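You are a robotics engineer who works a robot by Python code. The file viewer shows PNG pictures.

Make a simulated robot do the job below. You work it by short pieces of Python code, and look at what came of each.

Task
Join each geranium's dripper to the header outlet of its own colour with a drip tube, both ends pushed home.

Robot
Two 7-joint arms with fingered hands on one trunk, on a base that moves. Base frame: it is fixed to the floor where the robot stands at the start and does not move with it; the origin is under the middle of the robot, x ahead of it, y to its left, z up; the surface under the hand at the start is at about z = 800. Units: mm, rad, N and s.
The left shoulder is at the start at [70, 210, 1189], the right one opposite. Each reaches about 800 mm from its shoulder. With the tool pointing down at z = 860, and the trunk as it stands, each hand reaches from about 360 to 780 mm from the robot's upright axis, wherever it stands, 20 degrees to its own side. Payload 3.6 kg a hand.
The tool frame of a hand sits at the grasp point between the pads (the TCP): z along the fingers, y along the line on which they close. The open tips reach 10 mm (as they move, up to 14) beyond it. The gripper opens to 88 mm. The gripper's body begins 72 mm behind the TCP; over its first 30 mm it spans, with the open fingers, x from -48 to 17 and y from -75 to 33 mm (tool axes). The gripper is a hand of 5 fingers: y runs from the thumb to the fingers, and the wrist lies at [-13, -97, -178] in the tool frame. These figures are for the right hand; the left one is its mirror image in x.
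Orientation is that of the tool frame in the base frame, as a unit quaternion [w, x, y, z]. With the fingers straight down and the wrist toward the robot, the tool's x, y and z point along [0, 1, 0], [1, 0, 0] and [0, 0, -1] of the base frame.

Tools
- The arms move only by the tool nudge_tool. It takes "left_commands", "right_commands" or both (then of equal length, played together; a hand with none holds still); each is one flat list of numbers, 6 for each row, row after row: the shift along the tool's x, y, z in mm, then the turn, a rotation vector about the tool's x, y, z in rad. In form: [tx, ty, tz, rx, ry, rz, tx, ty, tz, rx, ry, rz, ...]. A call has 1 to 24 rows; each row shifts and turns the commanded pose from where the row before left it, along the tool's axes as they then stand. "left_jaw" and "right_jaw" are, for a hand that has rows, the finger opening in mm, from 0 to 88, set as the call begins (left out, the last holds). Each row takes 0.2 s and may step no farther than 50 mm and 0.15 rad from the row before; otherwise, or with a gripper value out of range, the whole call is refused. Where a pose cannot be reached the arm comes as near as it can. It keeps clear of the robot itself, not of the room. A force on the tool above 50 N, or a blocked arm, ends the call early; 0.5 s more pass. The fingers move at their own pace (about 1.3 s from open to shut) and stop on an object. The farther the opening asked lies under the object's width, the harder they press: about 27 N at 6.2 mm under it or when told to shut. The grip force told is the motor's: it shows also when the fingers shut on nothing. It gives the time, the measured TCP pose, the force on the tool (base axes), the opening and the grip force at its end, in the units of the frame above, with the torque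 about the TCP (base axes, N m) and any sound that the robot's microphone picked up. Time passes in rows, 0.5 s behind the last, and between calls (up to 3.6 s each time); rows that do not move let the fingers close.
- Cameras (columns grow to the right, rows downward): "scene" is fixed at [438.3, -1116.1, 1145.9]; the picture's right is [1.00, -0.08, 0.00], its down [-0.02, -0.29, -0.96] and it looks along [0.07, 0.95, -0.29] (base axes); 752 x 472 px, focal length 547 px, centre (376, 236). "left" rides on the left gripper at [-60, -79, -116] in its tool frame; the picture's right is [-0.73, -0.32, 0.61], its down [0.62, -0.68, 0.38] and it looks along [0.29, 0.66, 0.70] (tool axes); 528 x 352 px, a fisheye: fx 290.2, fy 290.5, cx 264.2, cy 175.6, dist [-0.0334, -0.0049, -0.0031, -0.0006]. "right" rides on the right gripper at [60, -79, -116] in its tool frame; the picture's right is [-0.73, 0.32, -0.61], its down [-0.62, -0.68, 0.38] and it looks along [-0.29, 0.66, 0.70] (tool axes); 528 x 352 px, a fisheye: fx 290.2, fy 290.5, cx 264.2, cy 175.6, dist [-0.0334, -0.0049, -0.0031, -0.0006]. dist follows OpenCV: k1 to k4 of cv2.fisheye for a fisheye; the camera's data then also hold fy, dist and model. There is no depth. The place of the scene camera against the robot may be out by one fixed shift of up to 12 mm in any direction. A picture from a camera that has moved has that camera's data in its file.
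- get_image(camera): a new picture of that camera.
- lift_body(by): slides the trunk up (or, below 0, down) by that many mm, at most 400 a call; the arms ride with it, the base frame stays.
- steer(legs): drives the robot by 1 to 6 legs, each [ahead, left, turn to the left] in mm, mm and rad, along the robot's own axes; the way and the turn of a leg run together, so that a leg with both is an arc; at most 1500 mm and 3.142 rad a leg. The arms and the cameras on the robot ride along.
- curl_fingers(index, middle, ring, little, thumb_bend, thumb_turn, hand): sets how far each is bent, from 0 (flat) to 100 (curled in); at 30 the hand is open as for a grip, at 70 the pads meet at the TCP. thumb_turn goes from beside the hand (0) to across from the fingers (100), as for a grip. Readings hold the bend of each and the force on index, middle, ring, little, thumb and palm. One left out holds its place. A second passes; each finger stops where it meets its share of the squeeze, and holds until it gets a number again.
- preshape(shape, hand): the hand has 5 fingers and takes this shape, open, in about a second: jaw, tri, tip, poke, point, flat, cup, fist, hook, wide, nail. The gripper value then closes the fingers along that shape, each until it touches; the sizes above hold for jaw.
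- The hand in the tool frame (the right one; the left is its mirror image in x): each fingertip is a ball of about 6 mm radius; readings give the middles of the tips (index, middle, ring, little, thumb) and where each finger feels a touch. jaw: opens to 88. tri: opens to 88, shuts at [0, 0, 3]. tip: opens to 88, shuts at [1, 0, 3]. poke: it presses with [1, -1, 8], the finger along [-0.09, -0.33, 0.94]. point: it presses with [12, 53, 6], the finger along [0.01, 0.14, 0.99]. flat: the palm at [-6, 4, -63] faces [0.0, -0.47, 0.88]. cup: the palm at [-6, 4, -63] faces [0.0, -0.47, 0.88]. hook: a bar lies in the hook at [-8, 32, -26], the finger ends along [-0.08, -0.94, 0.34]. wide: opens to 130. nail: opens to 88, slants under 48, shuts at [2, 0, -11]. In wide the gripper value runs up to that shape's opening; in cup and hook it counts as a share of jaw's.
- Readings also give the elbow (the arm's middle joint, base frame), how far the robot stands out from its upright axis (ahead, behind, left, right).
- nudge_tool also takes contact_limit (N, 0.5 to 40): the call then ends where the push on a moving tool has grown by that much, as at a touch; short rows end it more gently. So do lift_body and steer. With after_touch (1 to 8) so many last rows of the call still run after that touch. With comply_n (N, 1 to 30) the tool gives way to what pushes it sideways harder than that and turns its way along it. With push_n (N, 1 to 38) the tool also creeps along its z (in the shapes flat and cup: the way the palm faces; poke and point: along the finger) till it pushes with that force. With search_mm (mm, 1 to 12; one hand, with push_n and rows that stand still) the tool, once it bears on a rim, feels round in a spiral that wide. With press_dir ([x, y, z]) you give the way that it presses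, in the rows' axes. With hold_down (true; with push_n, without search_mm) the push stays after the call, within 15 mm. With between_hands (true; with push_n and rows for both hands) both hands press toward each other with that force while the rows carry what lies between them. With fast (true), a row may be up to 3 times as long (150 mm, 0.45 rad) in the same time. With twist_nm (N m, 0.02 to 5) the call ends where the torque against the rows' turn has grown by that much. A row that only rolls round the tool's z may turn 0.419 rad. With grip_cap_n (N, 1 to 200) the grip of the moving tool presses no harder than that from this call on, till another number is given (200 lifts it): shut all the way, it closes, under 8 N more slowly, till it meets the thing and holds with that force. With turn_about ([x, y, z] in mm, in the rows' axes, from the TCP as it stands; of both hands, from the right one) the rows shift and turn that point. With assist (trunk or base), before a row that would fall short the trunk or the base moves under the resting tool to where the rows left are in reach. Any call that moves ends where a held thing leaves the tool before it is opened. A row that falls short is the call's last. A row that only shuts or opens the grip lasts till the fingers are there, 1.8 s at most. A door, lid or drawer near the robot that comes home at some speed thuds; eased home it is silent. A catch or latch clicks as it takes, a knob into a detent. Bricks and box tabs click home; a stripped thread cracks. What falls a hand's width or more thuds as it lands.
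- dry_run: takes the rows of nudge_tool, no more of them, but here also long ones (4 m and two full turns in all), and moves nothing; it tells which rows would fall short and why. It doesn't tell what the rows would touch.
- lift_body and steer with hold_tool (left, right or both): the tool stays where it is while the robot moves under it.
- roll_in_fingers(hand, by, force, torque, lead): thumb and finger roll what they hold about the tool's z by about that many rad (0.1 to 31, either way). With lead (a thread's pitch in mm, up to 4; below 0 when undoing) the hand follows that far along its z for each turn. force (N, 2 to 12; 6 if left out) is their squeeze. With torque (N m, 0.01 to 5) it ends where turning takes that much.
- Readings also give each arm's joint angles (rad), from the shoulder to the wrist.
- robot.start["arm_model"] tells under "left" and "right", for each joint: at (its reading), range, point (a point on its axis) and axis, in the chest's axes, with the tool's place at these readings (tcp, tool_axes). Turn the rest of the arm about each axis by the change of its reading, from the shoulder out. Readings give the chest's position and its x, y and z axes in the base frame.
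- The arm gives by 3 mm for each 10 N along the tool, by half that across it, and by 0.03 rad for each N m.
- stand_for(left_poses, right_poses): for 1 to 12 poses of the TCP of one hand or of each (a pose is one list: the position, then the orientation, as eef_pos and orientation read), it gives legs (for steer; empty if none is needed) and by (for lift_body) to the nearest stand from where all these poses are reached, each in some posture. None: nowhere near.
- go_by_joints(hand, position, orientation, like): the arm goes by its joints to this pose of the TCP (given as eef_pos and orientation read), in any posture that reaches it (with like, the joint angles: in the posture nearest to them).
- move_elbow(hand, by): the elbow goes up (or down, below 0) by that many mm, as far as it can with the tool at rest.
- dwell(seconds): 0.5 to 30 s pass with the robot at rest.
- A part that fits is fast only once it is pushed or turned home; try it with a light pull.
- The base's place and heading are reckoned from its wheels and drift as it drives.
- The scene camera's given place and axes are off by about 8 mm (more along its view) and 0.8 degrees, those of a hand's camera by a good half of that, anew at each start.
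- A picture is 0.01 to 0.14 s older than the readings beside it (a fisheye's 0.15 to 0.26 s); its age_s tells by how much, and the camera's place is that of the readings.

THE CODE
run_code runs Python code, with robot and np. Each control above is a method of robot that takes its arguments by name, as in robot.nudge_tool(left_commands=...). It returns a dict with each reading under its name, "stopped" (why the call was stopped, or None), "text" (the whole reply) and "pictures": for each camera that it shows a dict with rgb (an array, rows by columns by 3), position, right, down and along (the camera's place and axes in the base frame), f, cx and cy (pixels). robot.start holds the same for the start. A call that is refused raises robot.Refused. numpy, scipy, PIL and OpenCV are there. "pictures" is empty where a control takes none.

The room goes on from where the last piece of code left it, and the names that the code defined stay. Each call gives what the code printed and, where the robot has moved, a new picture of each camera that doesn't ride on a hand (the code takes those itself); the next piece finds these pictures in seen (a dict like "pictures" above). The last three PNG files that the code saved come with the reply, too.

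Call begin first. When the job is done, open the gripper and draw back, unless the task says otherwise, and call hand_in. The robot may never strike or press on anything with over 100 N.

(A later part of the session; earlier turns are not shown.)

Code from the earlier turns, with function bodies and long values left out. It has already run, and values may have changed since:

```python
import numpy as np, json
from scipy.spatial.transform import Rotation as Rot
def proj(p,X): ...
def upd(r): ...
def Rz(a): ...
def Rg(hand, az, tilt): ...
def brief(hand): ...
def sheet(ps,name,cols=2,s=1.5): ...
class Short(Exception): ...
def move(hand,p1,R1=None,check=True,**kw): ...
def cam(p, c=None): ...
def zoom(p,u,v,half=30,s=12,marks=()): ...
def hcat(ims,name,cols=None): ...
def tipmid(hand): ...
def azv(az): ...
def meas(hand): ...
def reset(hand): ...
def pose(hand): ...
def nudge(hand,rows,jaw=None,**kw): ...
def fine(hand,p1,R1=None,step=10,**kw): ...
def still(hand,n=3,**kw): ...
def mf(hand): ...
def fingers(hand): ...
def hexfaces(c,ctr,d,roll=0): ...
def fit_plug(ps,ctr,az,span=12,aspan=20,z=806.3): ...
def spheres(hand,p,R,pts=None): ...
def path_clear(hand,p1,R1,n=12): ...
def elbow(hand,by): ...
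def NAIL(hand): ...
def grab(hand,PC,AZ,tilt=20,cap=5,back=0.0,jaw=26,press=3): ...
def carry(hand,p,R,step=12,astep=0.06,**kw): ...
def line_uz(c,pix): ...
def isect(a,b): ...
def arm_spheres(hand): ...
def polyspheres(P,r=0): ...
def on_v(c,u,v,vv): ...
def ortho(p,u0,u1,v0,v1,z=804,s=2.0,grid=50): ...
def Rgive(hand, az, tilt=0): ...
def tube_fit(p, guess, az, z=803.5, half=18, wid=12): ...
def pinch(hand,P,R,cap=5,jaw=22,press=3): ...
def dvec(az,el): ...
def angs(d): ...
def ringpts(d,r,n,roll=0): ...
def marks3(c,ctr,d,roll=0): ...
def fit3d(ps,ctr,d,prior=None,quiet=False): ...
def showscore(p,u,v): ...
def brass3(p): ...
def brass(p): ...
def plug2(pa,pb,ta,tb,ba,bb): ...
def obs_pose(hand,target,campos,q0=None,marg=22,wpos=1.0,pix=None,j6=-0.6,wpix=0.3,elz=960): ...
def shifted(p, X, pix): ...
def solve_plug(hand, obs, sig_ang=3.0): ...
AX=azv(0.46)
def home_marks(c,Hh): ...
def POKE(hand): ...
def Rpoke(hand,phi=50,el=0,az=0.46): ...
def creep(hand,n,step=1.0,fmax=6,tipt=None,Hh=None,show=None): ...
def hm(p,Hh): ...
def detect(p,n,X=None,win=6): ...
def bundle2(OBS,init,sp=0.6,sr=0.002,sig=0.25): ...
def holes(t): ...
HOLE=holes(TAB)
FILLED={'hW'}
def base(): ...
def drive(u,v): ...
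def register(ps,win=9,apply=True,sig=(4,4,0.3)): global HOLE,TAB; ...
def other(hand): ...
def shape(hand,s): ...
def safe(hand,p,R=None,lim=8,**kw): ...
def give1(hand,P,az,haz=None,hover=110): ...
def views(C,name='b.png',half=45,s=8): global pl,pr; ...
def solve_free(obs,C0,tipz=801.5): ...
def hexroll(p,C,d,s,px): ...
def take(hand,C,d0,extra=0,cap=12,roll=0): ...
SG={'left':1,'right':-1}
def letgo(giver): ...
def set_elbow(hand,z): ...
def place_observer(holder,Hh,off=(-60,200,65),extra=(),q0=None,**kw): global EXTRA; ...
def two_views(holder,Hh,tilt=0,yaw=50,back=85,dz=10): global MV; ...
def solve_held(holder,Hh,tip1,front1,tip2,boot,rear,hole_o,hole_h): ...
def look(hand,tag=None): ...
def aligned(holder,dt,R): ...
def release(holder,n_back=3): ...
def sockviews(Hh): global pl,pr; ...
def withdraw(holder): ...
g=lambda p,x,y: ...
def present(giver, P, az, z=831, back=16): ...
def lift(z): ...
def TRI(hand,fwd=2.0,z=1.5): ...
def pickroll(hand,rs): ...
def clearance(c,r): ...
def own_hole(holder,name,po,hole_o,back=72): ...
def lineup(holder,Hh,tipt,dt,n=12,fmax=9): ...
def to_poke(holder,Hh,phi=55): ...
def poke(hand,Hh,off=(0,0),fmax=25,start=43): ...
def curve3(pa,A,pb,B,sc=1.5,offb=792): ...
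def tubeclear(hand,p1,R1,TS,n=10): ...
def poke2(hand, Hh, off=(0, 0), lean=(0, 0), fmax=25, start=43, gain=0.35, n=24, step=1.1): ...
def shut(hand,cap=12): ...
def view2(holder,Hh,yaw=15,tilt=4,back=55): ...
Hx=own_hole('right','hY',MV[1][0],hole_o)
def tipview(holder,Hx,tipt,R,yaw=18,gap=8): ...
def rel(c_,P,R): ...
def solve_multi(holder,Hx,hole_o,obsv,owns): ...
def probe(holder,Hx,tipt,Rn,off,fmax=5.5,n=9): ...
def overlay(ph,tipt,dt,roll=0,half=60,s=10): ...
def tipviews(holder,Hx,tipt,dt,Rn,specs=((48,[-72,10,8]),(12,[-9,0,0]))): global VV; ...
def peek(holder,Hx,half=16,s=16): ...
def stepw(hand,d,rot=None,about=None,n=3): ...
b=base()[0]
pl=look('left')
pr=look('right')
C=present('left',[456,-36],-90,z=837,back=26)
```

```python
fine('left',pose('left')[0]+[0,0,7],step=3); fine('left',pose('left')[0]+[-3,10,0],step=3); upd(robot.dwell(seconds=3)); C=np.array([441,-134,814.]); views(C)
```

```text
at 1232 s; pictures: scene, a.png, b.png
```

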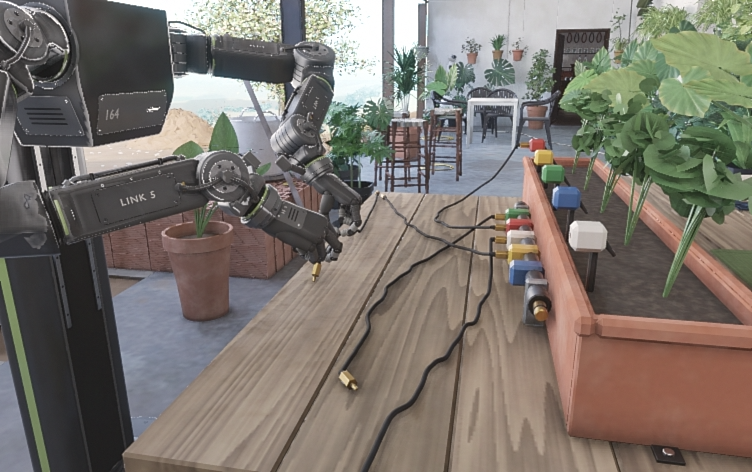

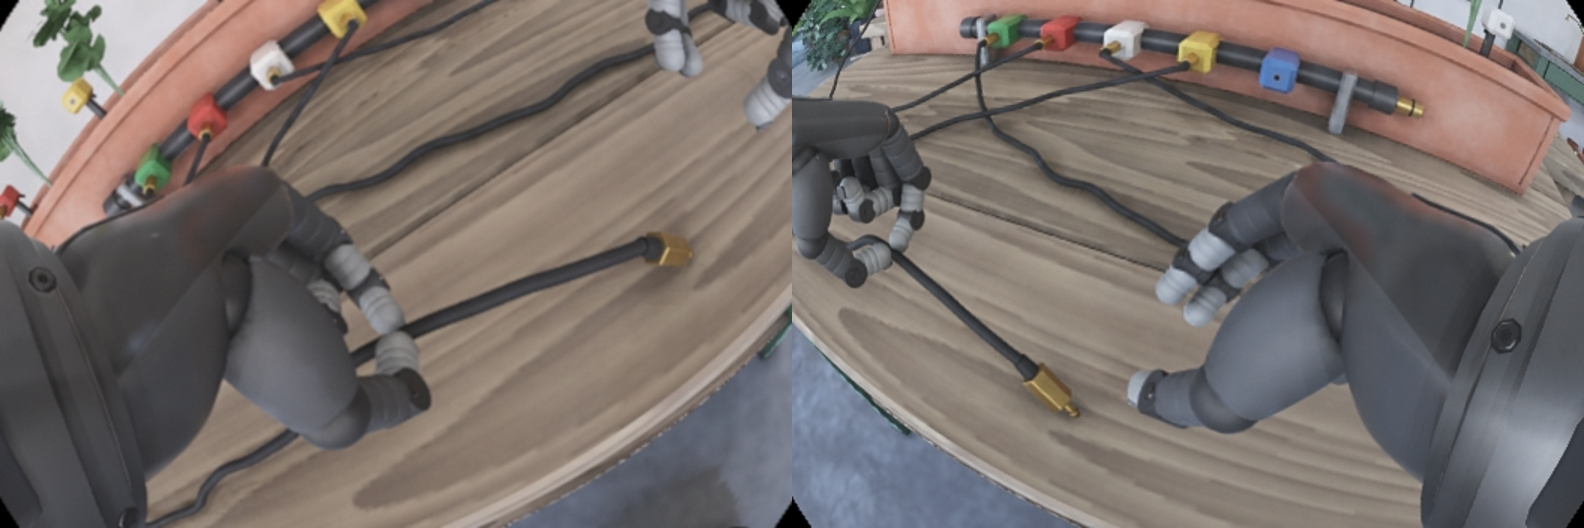

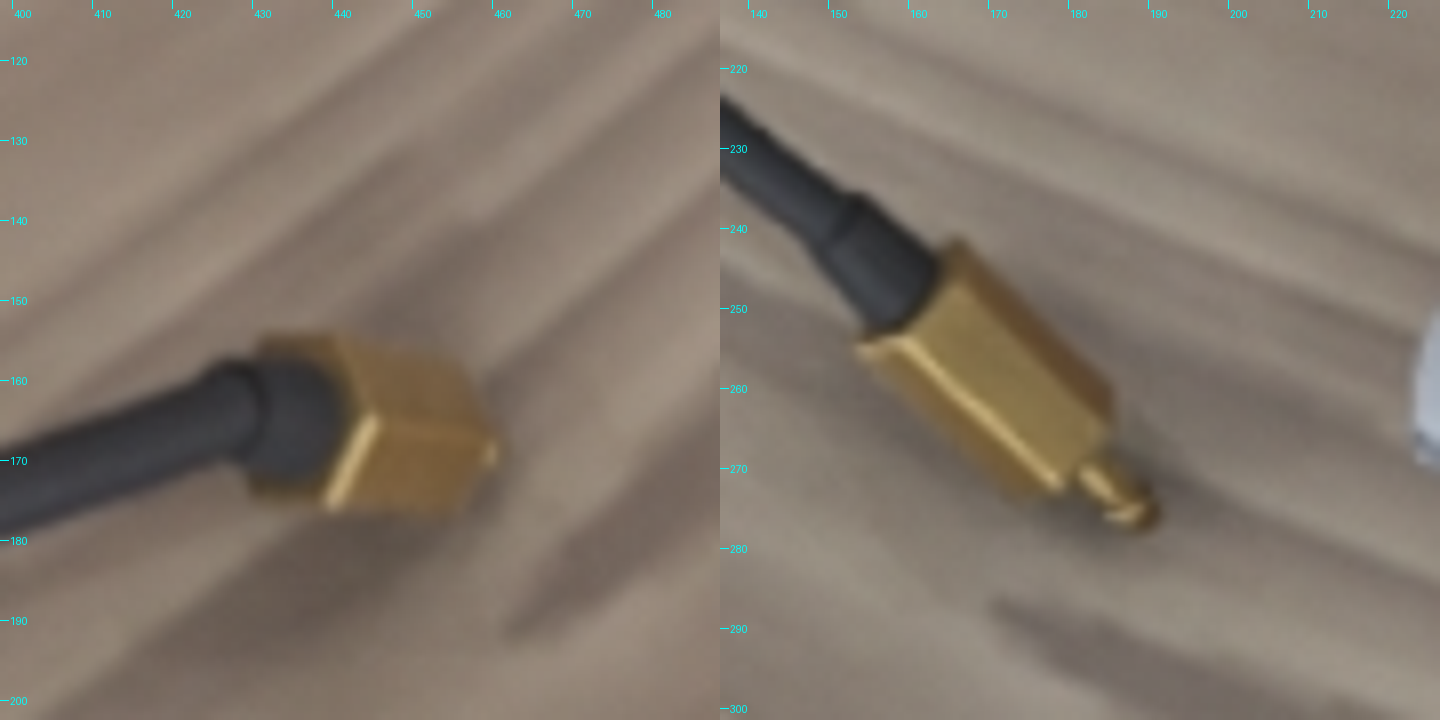

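```python
C,d0=solve_free([(pl,21,(459.1,169)),(pl,-18.5,(427.5,163.8)),(pl,-10,(435.5,165.1)),(pr,21,(189.4,276.1)),(pr,-18.5,(150.9,239.3)),(pr,-10,(159.9,248.3))],C)
rs=[hexroll(pl,C,d0,-10,(445,165.3)),hexroll(pr,C,d0,-10,(159.3,254.3)),hexroll(pr,C,d0,-10,(164.6,246.3))]; print(rs); rho=pickroll('right',rs); print(rho)
```

```text
C [ 435.5 -128.2  817.9] az/el [-95.3 -48.9] res [-0.5  0.1 -0.2 -0.4 -0.4 -0.3  0.5  0.7 -0.2  0.6 -0.4  0.2  0.4]
[(np.float64(18.0), np.float64(0.3)), (np.float64(12.0), np.float64(0.2)), (np.float64(16.0), np.float64(1.2))]
corner at 15, roll -15
-12.0
at 1232 s; pictures: none, as the robot has not moved
```

```python
fine('left',pose('left')[0]+[1,-1,-4],step=2); upd(robot.dwell(seconds=3)); views(C)
```

```text
at 1236 s; pictures: scene, a.png, b.png
```

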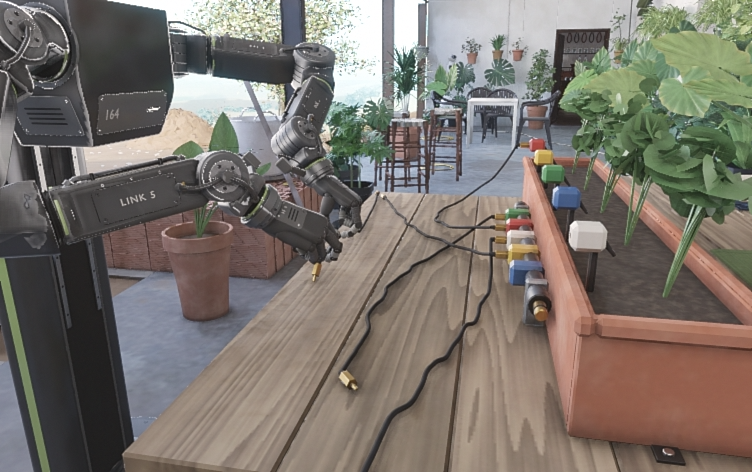

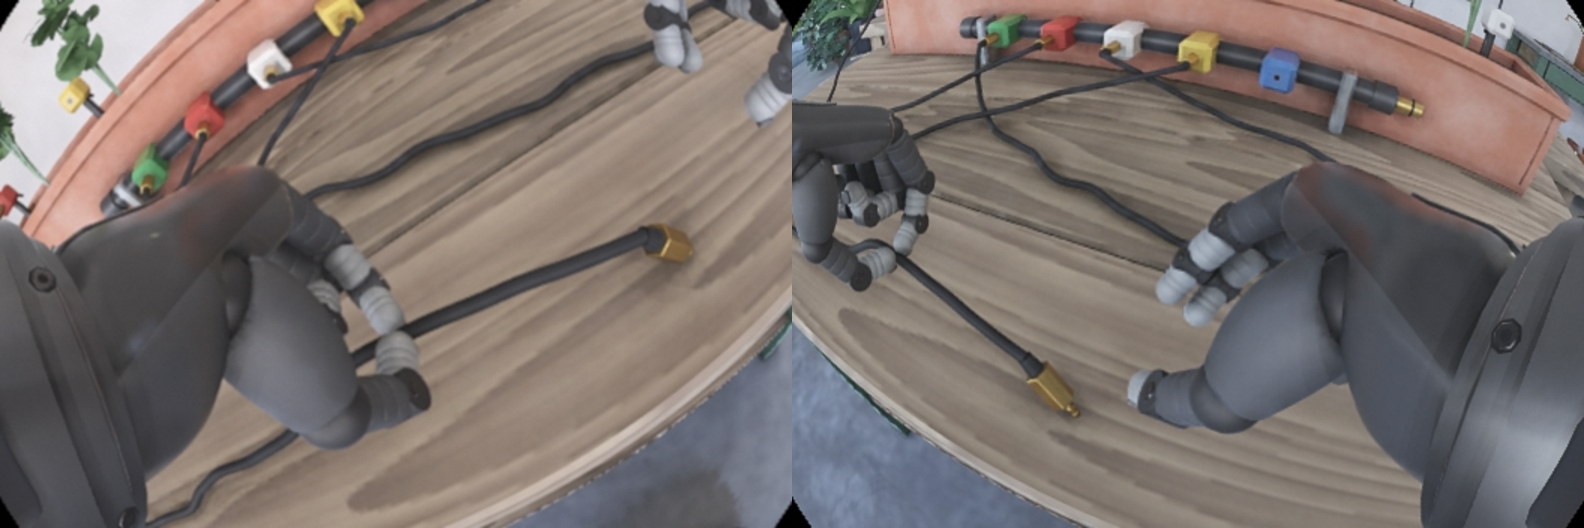

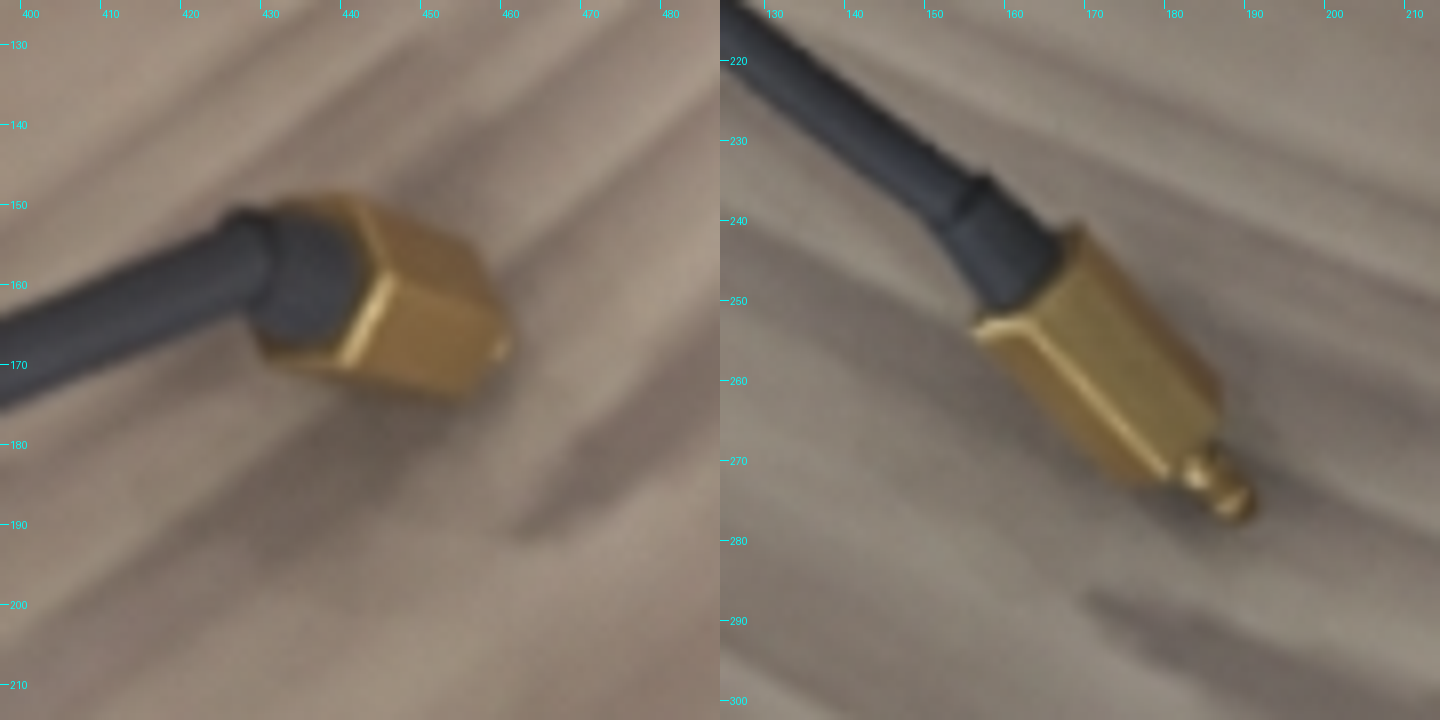

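```python
fine('left',pose('left')[0]+[-1,6,0],step=2); upd(robot.dwell(seconds=3)); views(C)
```

```text
at 1240 s; pictures: scene, a.png, b.png
```

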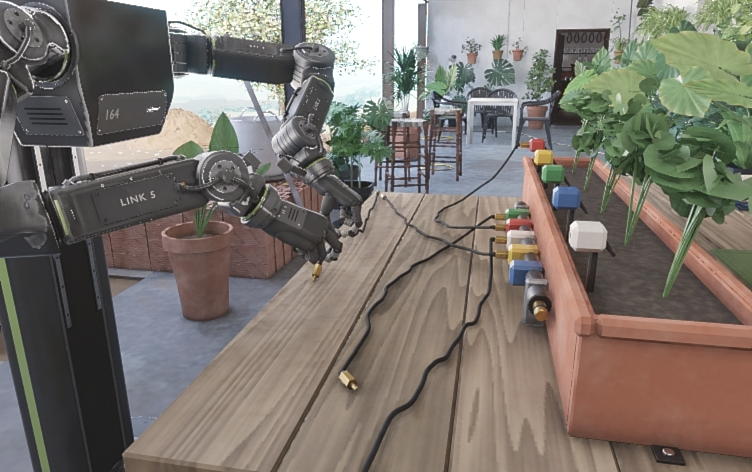

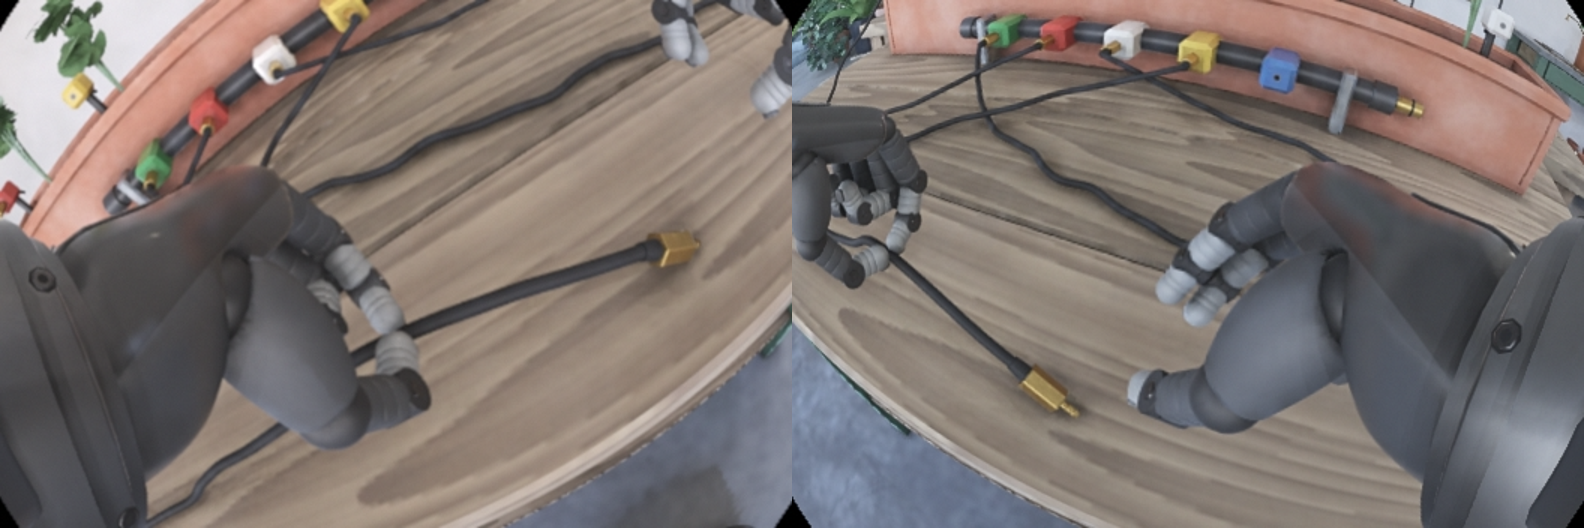

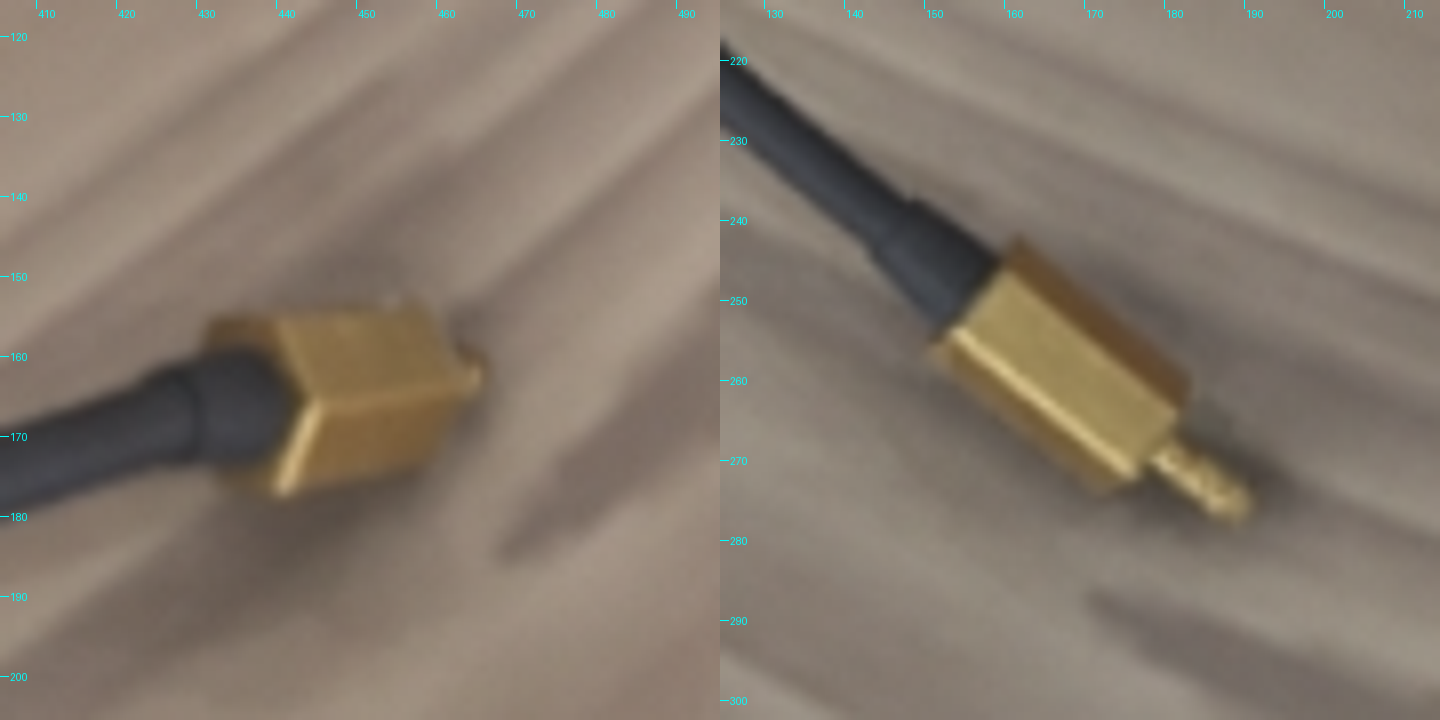

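```python
C,d0=solve_free([(pl,21,(464.9,162)),(pl,-18.5,(426.8,167.4)),(pl,-10,(436.1,166.4)),(pr,21,(189.8,276)),(pr,-18.5,(145.8,241)),(pr,-10,(156.4,249.5))],C)
rs=[hexroll(pl,C,d0,-10,(445.1,166.1)),hexroll(pr,C,d0,-10,(153.9,253.8)),hexroll(pr,C,d0,-10,(160.1,246))]; print(rs); rho=pickroll('right',rs); print(rho)
```

```text
C [ 436.  -125.5  815.3] az/el [-94.  -36.8] res [-0.1  0.7  0.4  0.6  0.5  0.3  0.7 -0.1  0.7 -0.6 -0.3 -1.   0.8]
[(np.float64(12.0), np.float64(0.5)), (np.float64(18.0), np.float64(0.2)), (np.float64(20.0), np.float64(0.1))]
corner at 17, roll -13
-12.0
at 1240 s; pictures: none, as the robot has not moved
```

```python
def take(hand,C,d0,extra=0,cap=12,roll=0,dz=0.0):
    az,el=angs(d0); R=Rot.from_rotvec(d0*np.radians(roll)).as_matrix()@Rg(hand,az,el+extra); G=C-R@TRI(hand)+[0,0,dz]
    safe(hand,G-28*R[:,2],R,jaw=28,quiet=True,step=12); r=fine(hand,G,R,step=3,contact_limit=3); brief(hand)
    if r['stopped'] and np.linalg.norm(meas(hand)[0]-G)>2.5: raise Short('touched')
    shut(hand,cap)
take('right',C,d0,extra=4,roll=rho,dz=-0.7); views(C+[0,0,8])
```

```text
right t 1244.5 p [ 435.9 -124.6  817.4] F [-0.2 -0.2  1.9] open 26.9 grip 0.1 q [ 0.48  0.68 -0.85  1.9   0.74 -0.98  1.07] stop None
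  tips [7.0, 8.1, 4.3] [0.1, -10.7, 2.4] ff [6.9, 5.5, 0.0, 0.0, 12.4, 0.0] open 6.5 grip 11.8
[-6.7, 9.5, 3.6] [[6.7, 4.8, 4.0], [-6.9, 5.6, 3.2], None, None, [0.0, -5.5, 2.2]]
  tips [7.0, 8.1, 4.3] [-1.1, -10.2, 1.4] ff [7.0, 5.5, 0.0, 0.0, 12.9, 0.0] open 6.5 grip 11.8
[[7.1, 6.0, 3.3], [-7.0, 5.6, 2.9], None, None, [-0.2, -6.1, 2.4]]
at 1250 s; pictures: scene, a.png, b.png
```

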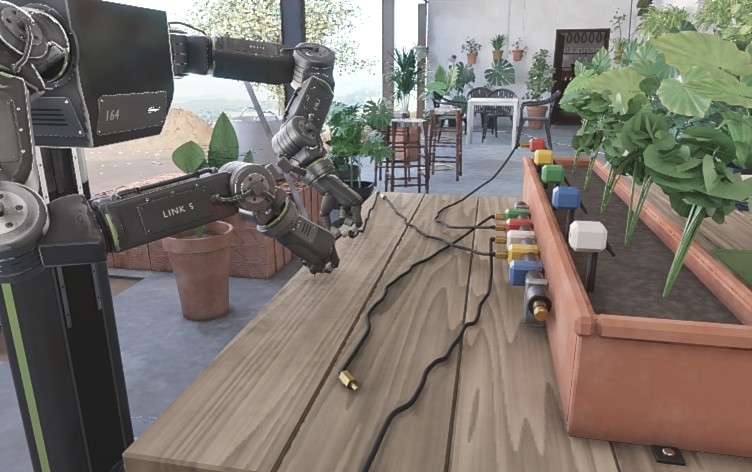

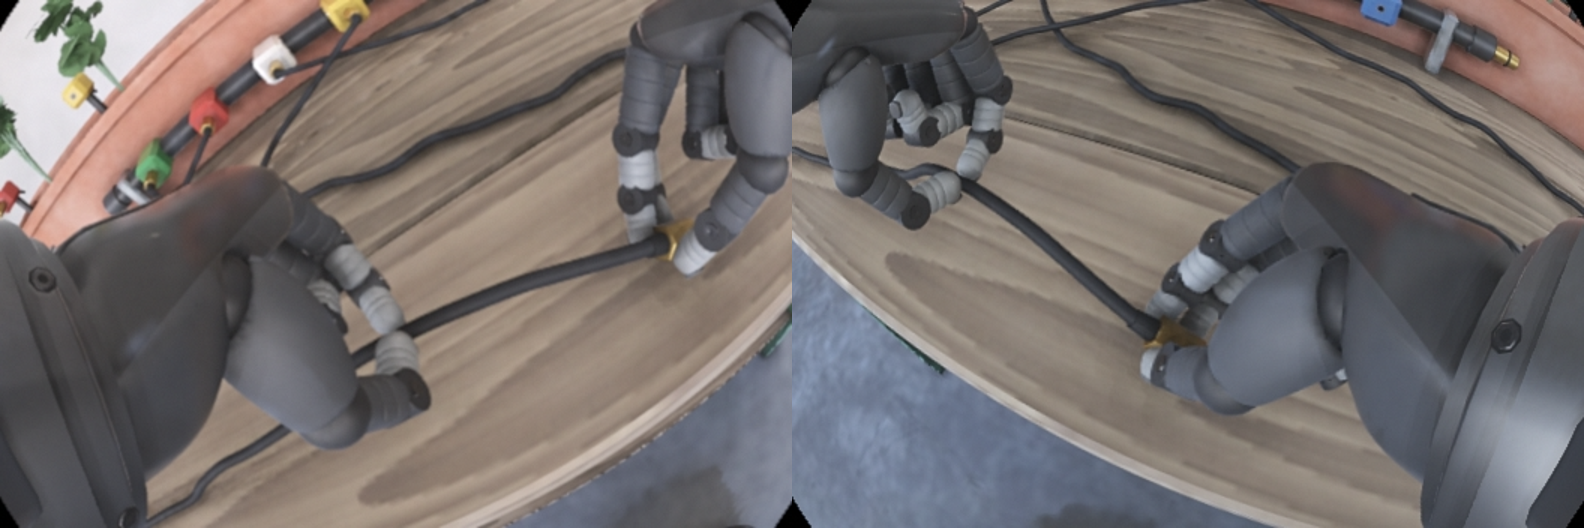

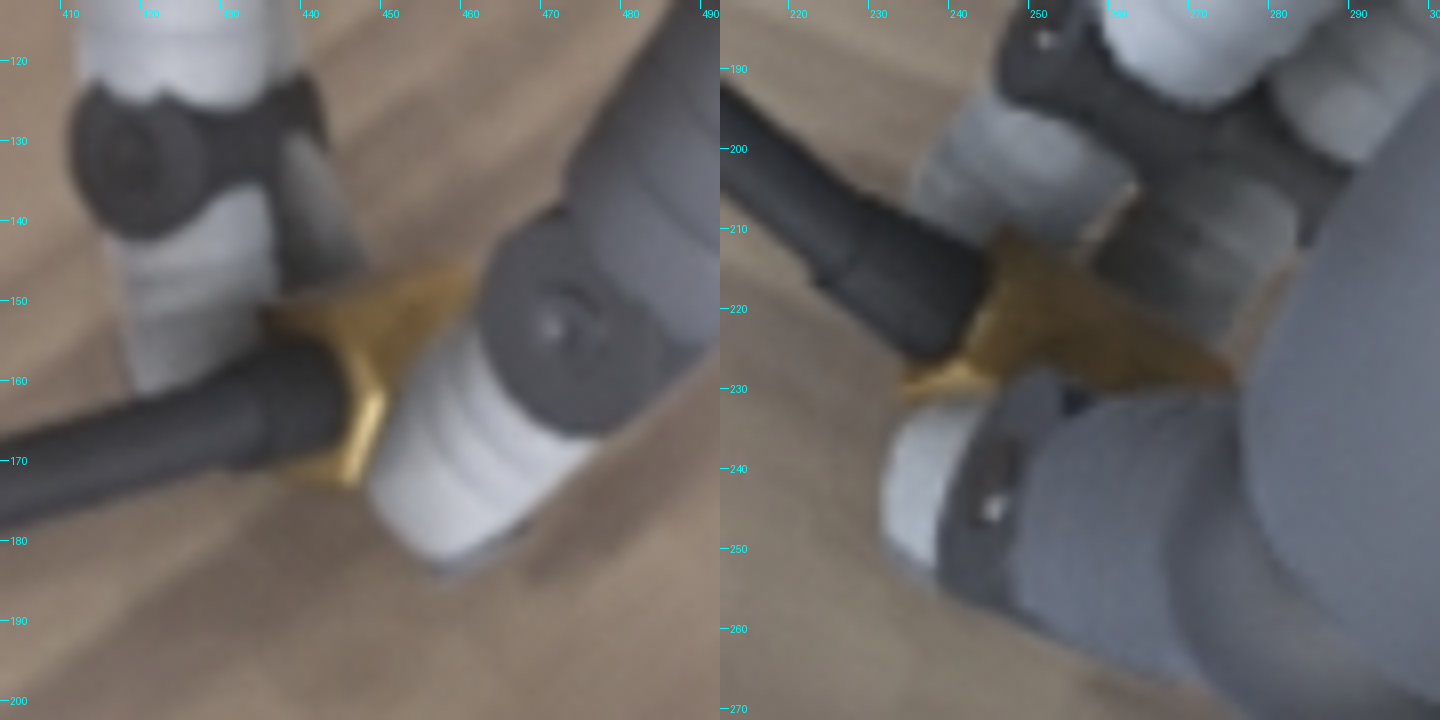

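```python
letgo('left'); b=base()[0]
move('left',[b[0]+490,b[1]+230,960],Rg('left',45,10),quiet=True); set_elbow('left',1070)
carry('right',[445,-135,865],Rg('right',-75,-15),quiet=True)
carry('right',[455,-150,875],Rg('right',-50,0),quiet=True)
set_elbow('right',1050)
drive(135,-155); fingers('right'); brief('right')
carry('right',[640,-195,872],Rg('right',-15,4),quiet=True)
pl=look('left'); pr=look('right'); register([pl,pr]); sheet([pl,pr],'a.png',2,1.5); print(HOLE['hB']); brief('right'); brief('left')
```

```text
elbow [ 151.  416. 1075.] [ 0.72  1.1  -0.7   2.11  1.14 -1.16 -0.02] None
  tips [6.9, 6.9, 2.7] [-0.4, -10.1, 3.1] ff [7.1, 5.1, 0.0, 0.1, 12.2, 0.0] open 4.6 grip 12.2
  tips [6.6, 6.7, 4.6] [-0.4, -10.1, 3.1] ff [6.6, 5.4, 0.0, 0.0, 11.8, 0.0] open 4.8 grip 12.2
elbow [ 230. -467. 1047.] [ 0.95  0.78 -1.21  1.97  0.86 -1.05  0.46] None
base [ 136.6 -156.9] -0.002 None
  tips [8.3, 7.8, 2.8] [-0.4, -10.1, 3.1] ff [5.6, 6.4, 0.0, 0.0, 12.1, 0.1] open 5.2 grip 12.1
right t 1270.5 p [ 632.1 -247.1  875.5] F [-1.   0.2 -0.3] open 5.2 grip 12.1 q [ 0.95  0.78 -1.21  1.97  0.86 -1.05  0.46] stop None
  tips [8.3, 7.8, 2.8] [-0.4, -10.1, 3.1] ff [5.6, 6.5, 0.0, 0.1, 12.1, 0.0] open 5.2 grip 11.9
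register ['hB'] shift [-1.26 -0.07 -0.02] res 0.1
[ 751.737 -172.925  850.2  ]
right t 1273.3 p [ 639.9 -194.4  871.3] F [ 0.   0.  -0.2] open 5.2 grip 11.9 q [ 1.05  0.63 -1.28  1.74  1.29 -0.96 -0.34] stop None
left t 1273.3 p [626.2  74.5 957.8] F [-0.2 -0.5 -0.2] open 36.9 grip 0.1 q [ 0.72  1.11 -0.7   2.11  1.14 -1.16 -0.02] stop None
at 1273 s; pictures: scene, a.png
```

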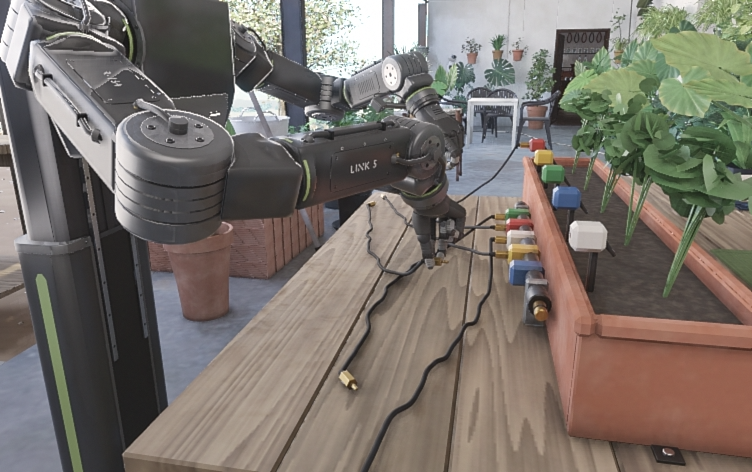

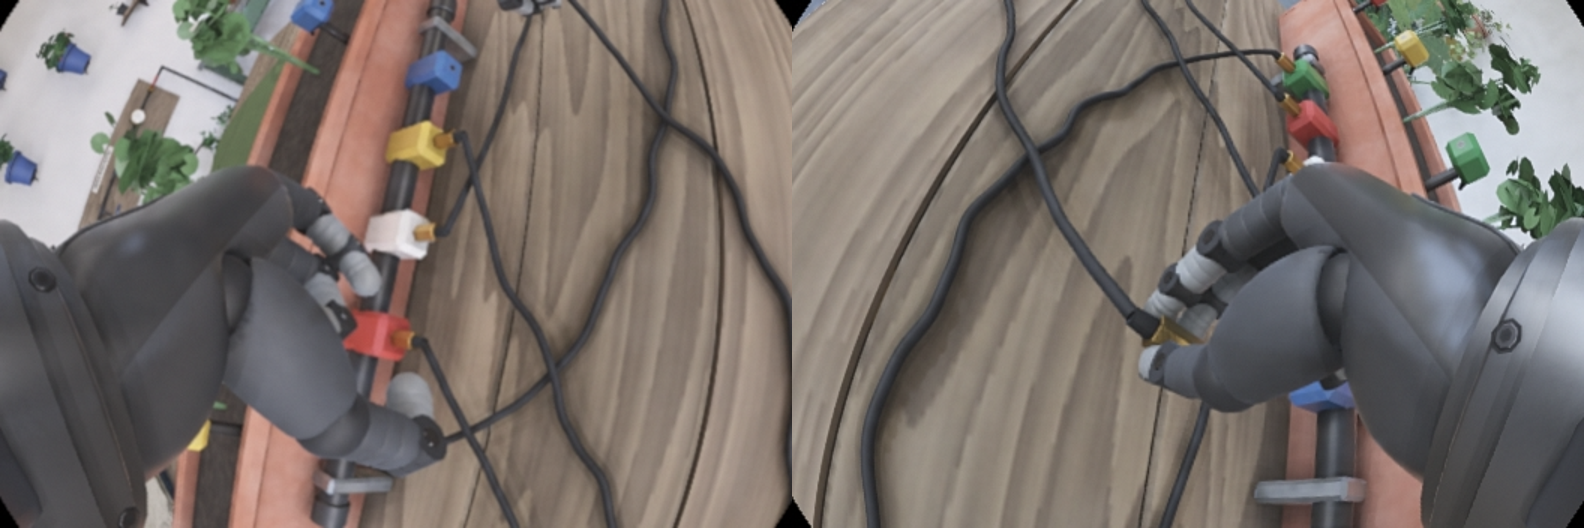

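```python
def two_views(holder,Hh,tilt=4,yaw=48,back=90,dz=10,yaw2=14):
    global MV
    s=SG[holder]; ob=other(holder); MV=[]; ims=[]
    for pos,az in ((Hh+[-back,s*10,dz],-s*yaw),(Hh+[-50,0,3],-s*yaw2)):
        safe(holder,pos,Rg(holder,az,tilt),lim=0,step=12,astep=0.08,quiet=True); still(holder,4)
        po=look(ob); ph=look(holder); P,R=pose(holder); MV.append((po,ph,P,R))
        C=P+R@TRI(holder); d=s*R[:,0]
        ims.append(zoom(po,*proj(cam(po),C+21*d),half=24,s=11,marks=[proj(cam(po),C+21*d)]))
    ims.append(zoom(ph,*proj(cam(ph),C-4*d),half=24,s=11))
    ims.append(zoom(po,*proj(cam(po),Hh),half=24,s=11,marks=[proj(cam(po),Hh)]))
    hcat(ims,'b.png',2); sheet([MV[0][0],po],'a.png',2,1.5); brief(holder); fingers(holder)
Hh=HOLE['hB']
p,R=place_observer('right',Hh)
move('left',p,R,quiet=True); brief('left')
two_views('right',Hh)
```

```text
obs left tcp [752. -76. 916.] cam-target [-85. 217.  72.] uv [357. 165.] elbow [409. 185. 983.] q [ 0.73  0.49 -0.63  1.27  1.91 -0.96 -1.86] pen 2
(20, 76) every row is in reach
left t 1276.0 p [752.1 -77.8 917.3] F [ 0.7 -0.6  0.2] open 36.9 grip 0.0 q [ 0.72  0.5  -0.62  1.29  1.91 -0.96 -1.85] stop None
right t 1283.0 p [ 701.9 -173.1  852.8] F [-0.7 -0.6  0.8] open 5.5 grip 11.8 q [ 1.38  0.32 -1.73  1.06  2.15 -0.98 -1.36] stop None
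  tips [7.0, 7.7, 4.1] [-0.6, -10.2, 2.7] ff [6.4, 5.5, 0.0, 0.0, 11.8, 0.1] open 5.5 grip 11.8
at 1283 s; pictures: scene, b.png, a.png
```

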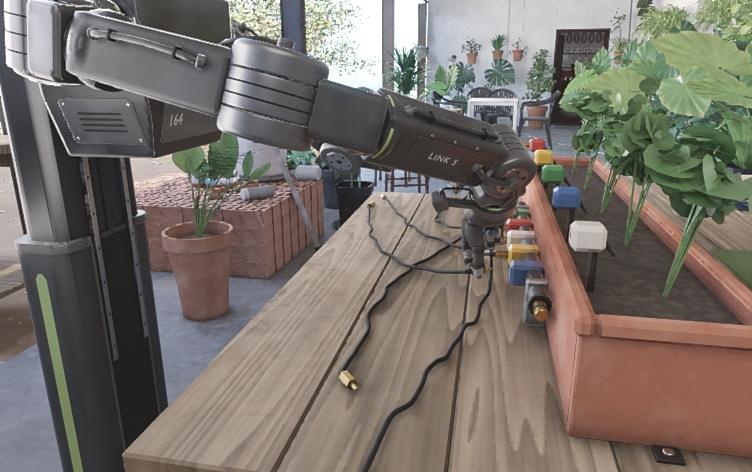

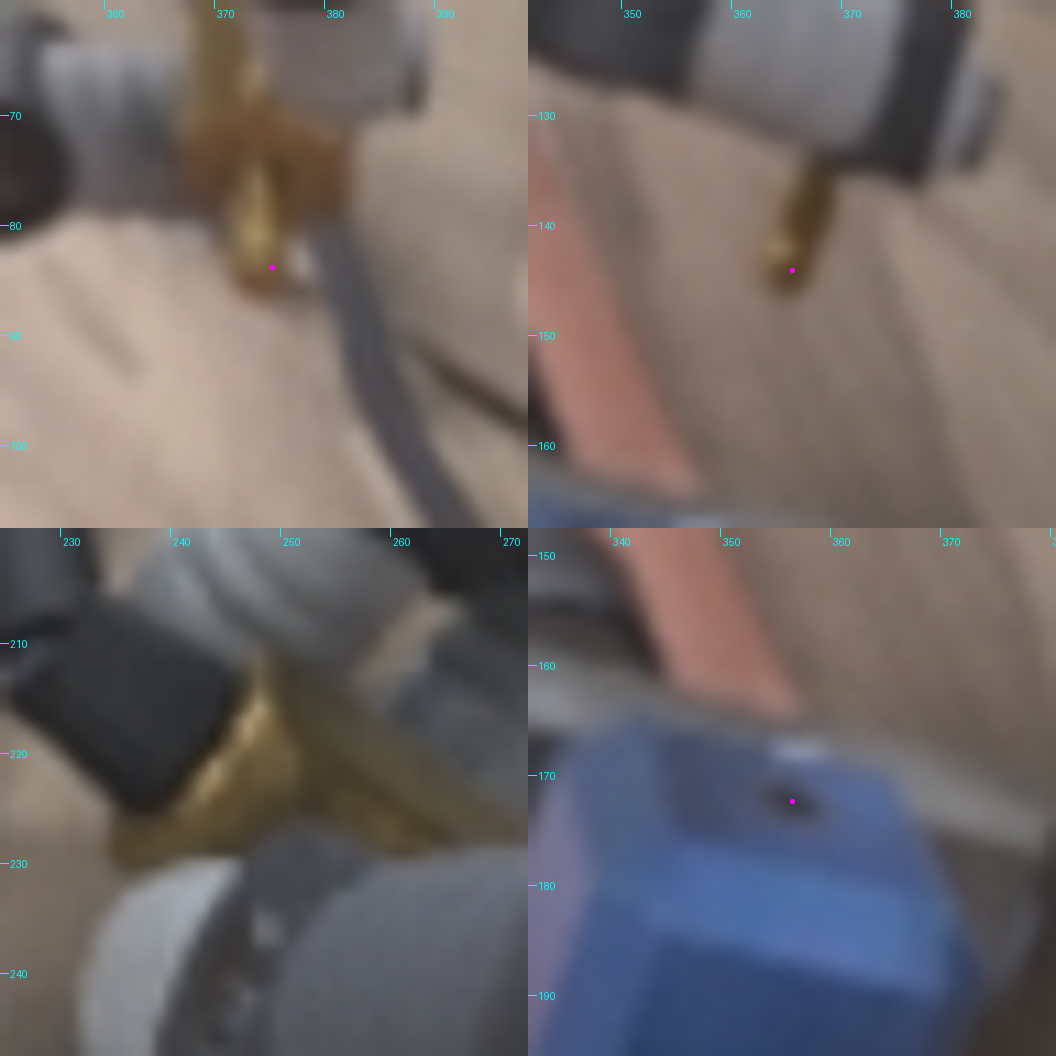

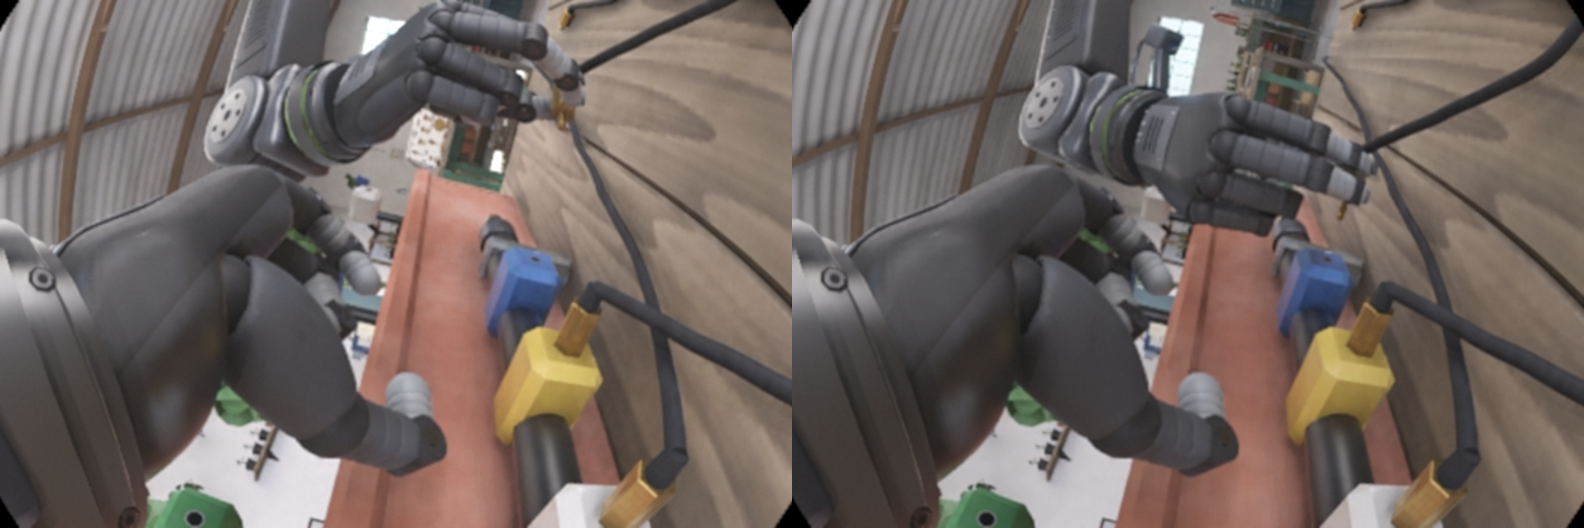

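```python
hole_o=(356.4,172.4)
safe('right',Hh+[-72,0,3],Rg('right',0,4),lim=0,step=12,astep=0.08,quiet=True)
Hx=own_hole('right','hB',MV[1][0],hole_o)
tipt,dt,co=solve_held('right',Hx,(373.8,85.3),(374.6,74.5),(364.7,145.9),(229.5,210.4),(241.7,220.2),hole_o,None)
Rn=aligned('right',dt,pose('right')[1])
def near(holder,Hx,tipt,Rn,yaw=10,gaps=(10,5,2)):
    R2=Rz(-SG[holder]*yaw)@Rn; ims=[]
    move(holder,Hx-20*AX-R2@tipt,R2,step=8,astep=0.06,quiet=True)
    for g_ in gaps:
        fine(holder,Hx-g_*AX-R2@tipt,R2,step=3); still(holder,3); ims.append(peek(holder,Hx)); P,R=pose(holder); print((P+R@tipt-Hx).round(1),mf(holder).round(1))
    hcat(ims,'b.png',3); brief(holder)
near('right',Hx,tipt,Rn)
```

```text
hole by both [-2.   3.   0.1] [0.7 0.7]
in tool: C [-2.7 -0.4  1.4] tip [-23.6   0.4   2. ] yaw/pitch [2.1 1.6] res [ 0.6 -0.2 -0.4 -0.1 -0.2 -0.   0.1 -0.3 -0.1  0.6]
observer shift [-0.9 -0.  -1. ] own shift [0. 0. 0.] meas-est [0.4 0.2 0. ]
[-10.4   0.1  -0. ] [0.  0.1 0.1]
[-4.9 -0.1  0.1] [-0.   0.3  0.2]
[-1.9 -0.2 -0.2] [ 0.4 -0.  -0.3]
right t 1291.0 p [ 724.4 -174.   851.3] F [-0.5  0.1 -0.7] open 5.5 grip 11.8 q [ 1.38  0.26 -1.72  0.91  2.19 -1.02 -1.33] stop None
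at 1291 s; pictures: scene, b.png
```

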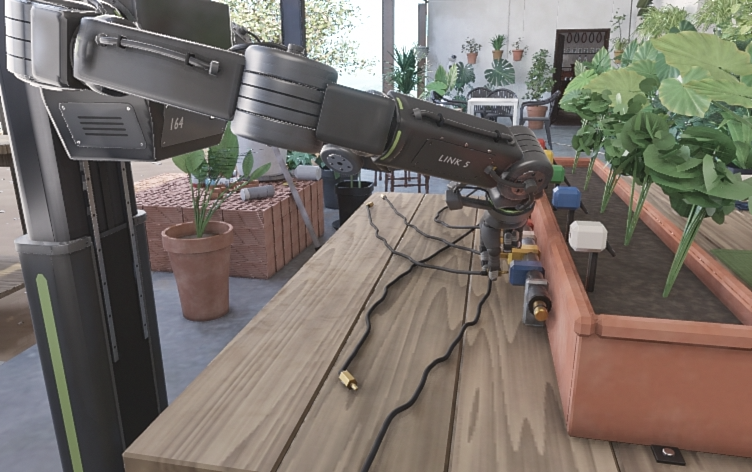

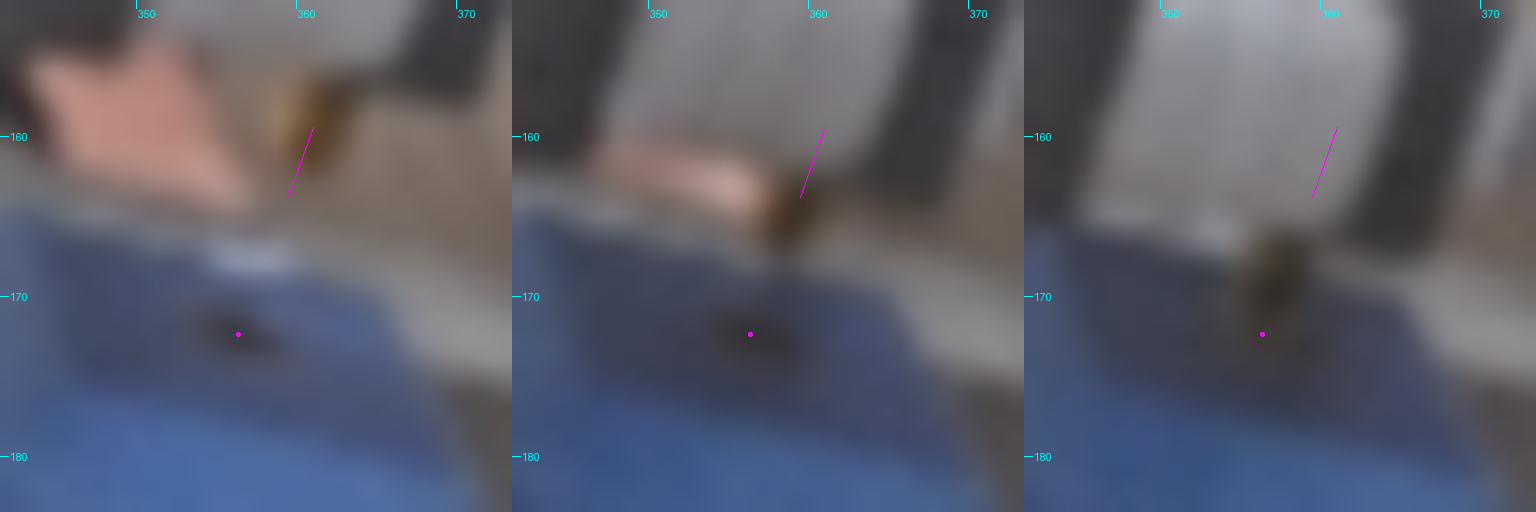

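```python
def enter(holder,Hx,tipt,yaw=10,n=4,dv=0.0,fmax=4.5):
    for i in range(n):
        F=stepw(holder,AX*1.2+[0,dv/n,0],Rz(SG[holder]*yaw/n),tipt); P,R=pose(holder); print((P+R@tipt-Hx).round(1),F.round(1))
        if F[0]<-fmax: print('left yaw',yaw*(n-1-i)/n); break
enter('right',Hx,tipt,dv=-0.6)
creep('right',3,1.2,5.5,tipt,Hx,show=[0,1,4])
```

```text
[-0.6 -0.2  0.1] [0.4 0.1 0. ]
[ 0.6 -0.3  0.1] [-0.1 -0.1 -0.4]
[ 1.7 -0.2  0.2] [-1.2  0.  -1.2]
[ 2.8 -0.3  0.2] [-2.8  0.1 -1.1]
meas [4.2 1.2 0.7] F [-4.2  0.4 -1.1] ff [ 6.5  5.2 11.6] tips [7.5, 6.5, 3.1] [-8.4, 8.6, 2.2] [0.2, -9.7, 3.9] 
meas [4.7 1.1 0.7] F [-5.   0.7 -1.1] ff [ 6.6  5.3 11.4] tips [7.5, 6.5, 3.1] [-8.4, 8.6, 2.2] [0.2, -9.7, 3.9] 
meas [ 5.1  0.1 -1.2] F [-6.1  1.  -1.2] ff [ 6.9  5.3 12. ] tips [7.0, 6.7, 4.2] [-8.4, 8.6, 2.2] [0.2, -9.7, 3.9]
at 1298 s; pictures: scene
```

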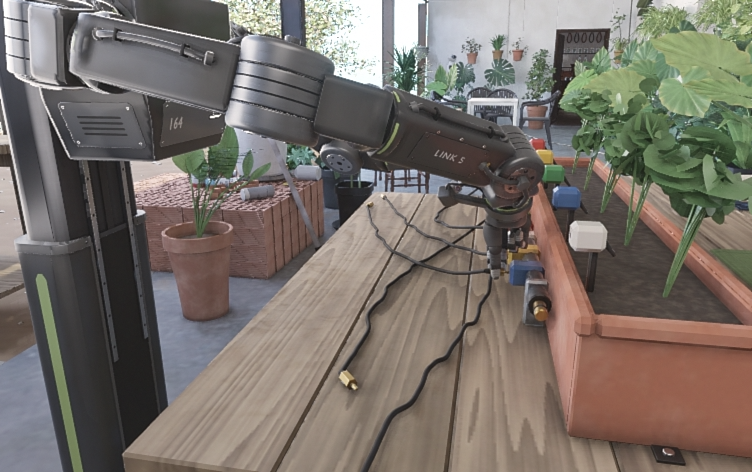

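```python
print(stepw('right',[0,0.5,-0.6]))
creep('right',6,1.2,10.3,tipt,Hx,show=[0,1,4]); release('right'); sockviews(Hx)
```

```text
[-5.12 -0.07 -1.44]
meas [ 7.   1.  -0.7] F [-7.  -0.6 -0.3] ff [ 6.1  5.1 12.3] tips [6.6, 6.9, 3.3] [-8.4, 8.6, 2.2] [-0.1, -10.2, 2.1] 
meas [ 5.8 -0.  -0.8] F [-7.8  0.1 -0.8] ff [ 6.2  5.2 12. ] tips [6.6, 6.9, 3.3] [-8.4, 8.6, 2.2] [-0.1, -10.2, 2.1] 
meas [7.4 1.3 0.4] F [-9.6 -0.4 -0.4] ff [ 5.8  4.9 12.1] tips [6.6, 6.9, 3.3] [-8.4, 8.6, 2.2] [-0.1, -10.2, 2.1] 
meas [ 9.2  0.4 -1. ] F [-10.1  -0.8   0.1] ff [ 5.5  4.9 12. ] tips [6.6, 6.9, 3.3] [-8.4, 8.6, 2.2] [0.9, -10.1, 2.1] 
meas [ 9.   0.9 -0.2] F [-10.2  -1.1  -0.1] ff [ 5.4  4.7 12.1] tips [6.6, 6.9, 3.3] [-8.4, 8.6, 2.2] [0.0, -9.7, 3.1] 
meas [10.6  1.  -0. ] F [-11.4  -0.2  -0.5] ff [ 5.5  6.7 11.9] tips [6.6, 6.9, 3.3] [-8.4, 8.6, 2.2] [0.0, -9.7, 3.1] 
eased to [-5.8  -0.38 -0.05]
at 1311 s; pictures: scene, a.png, b.png
```

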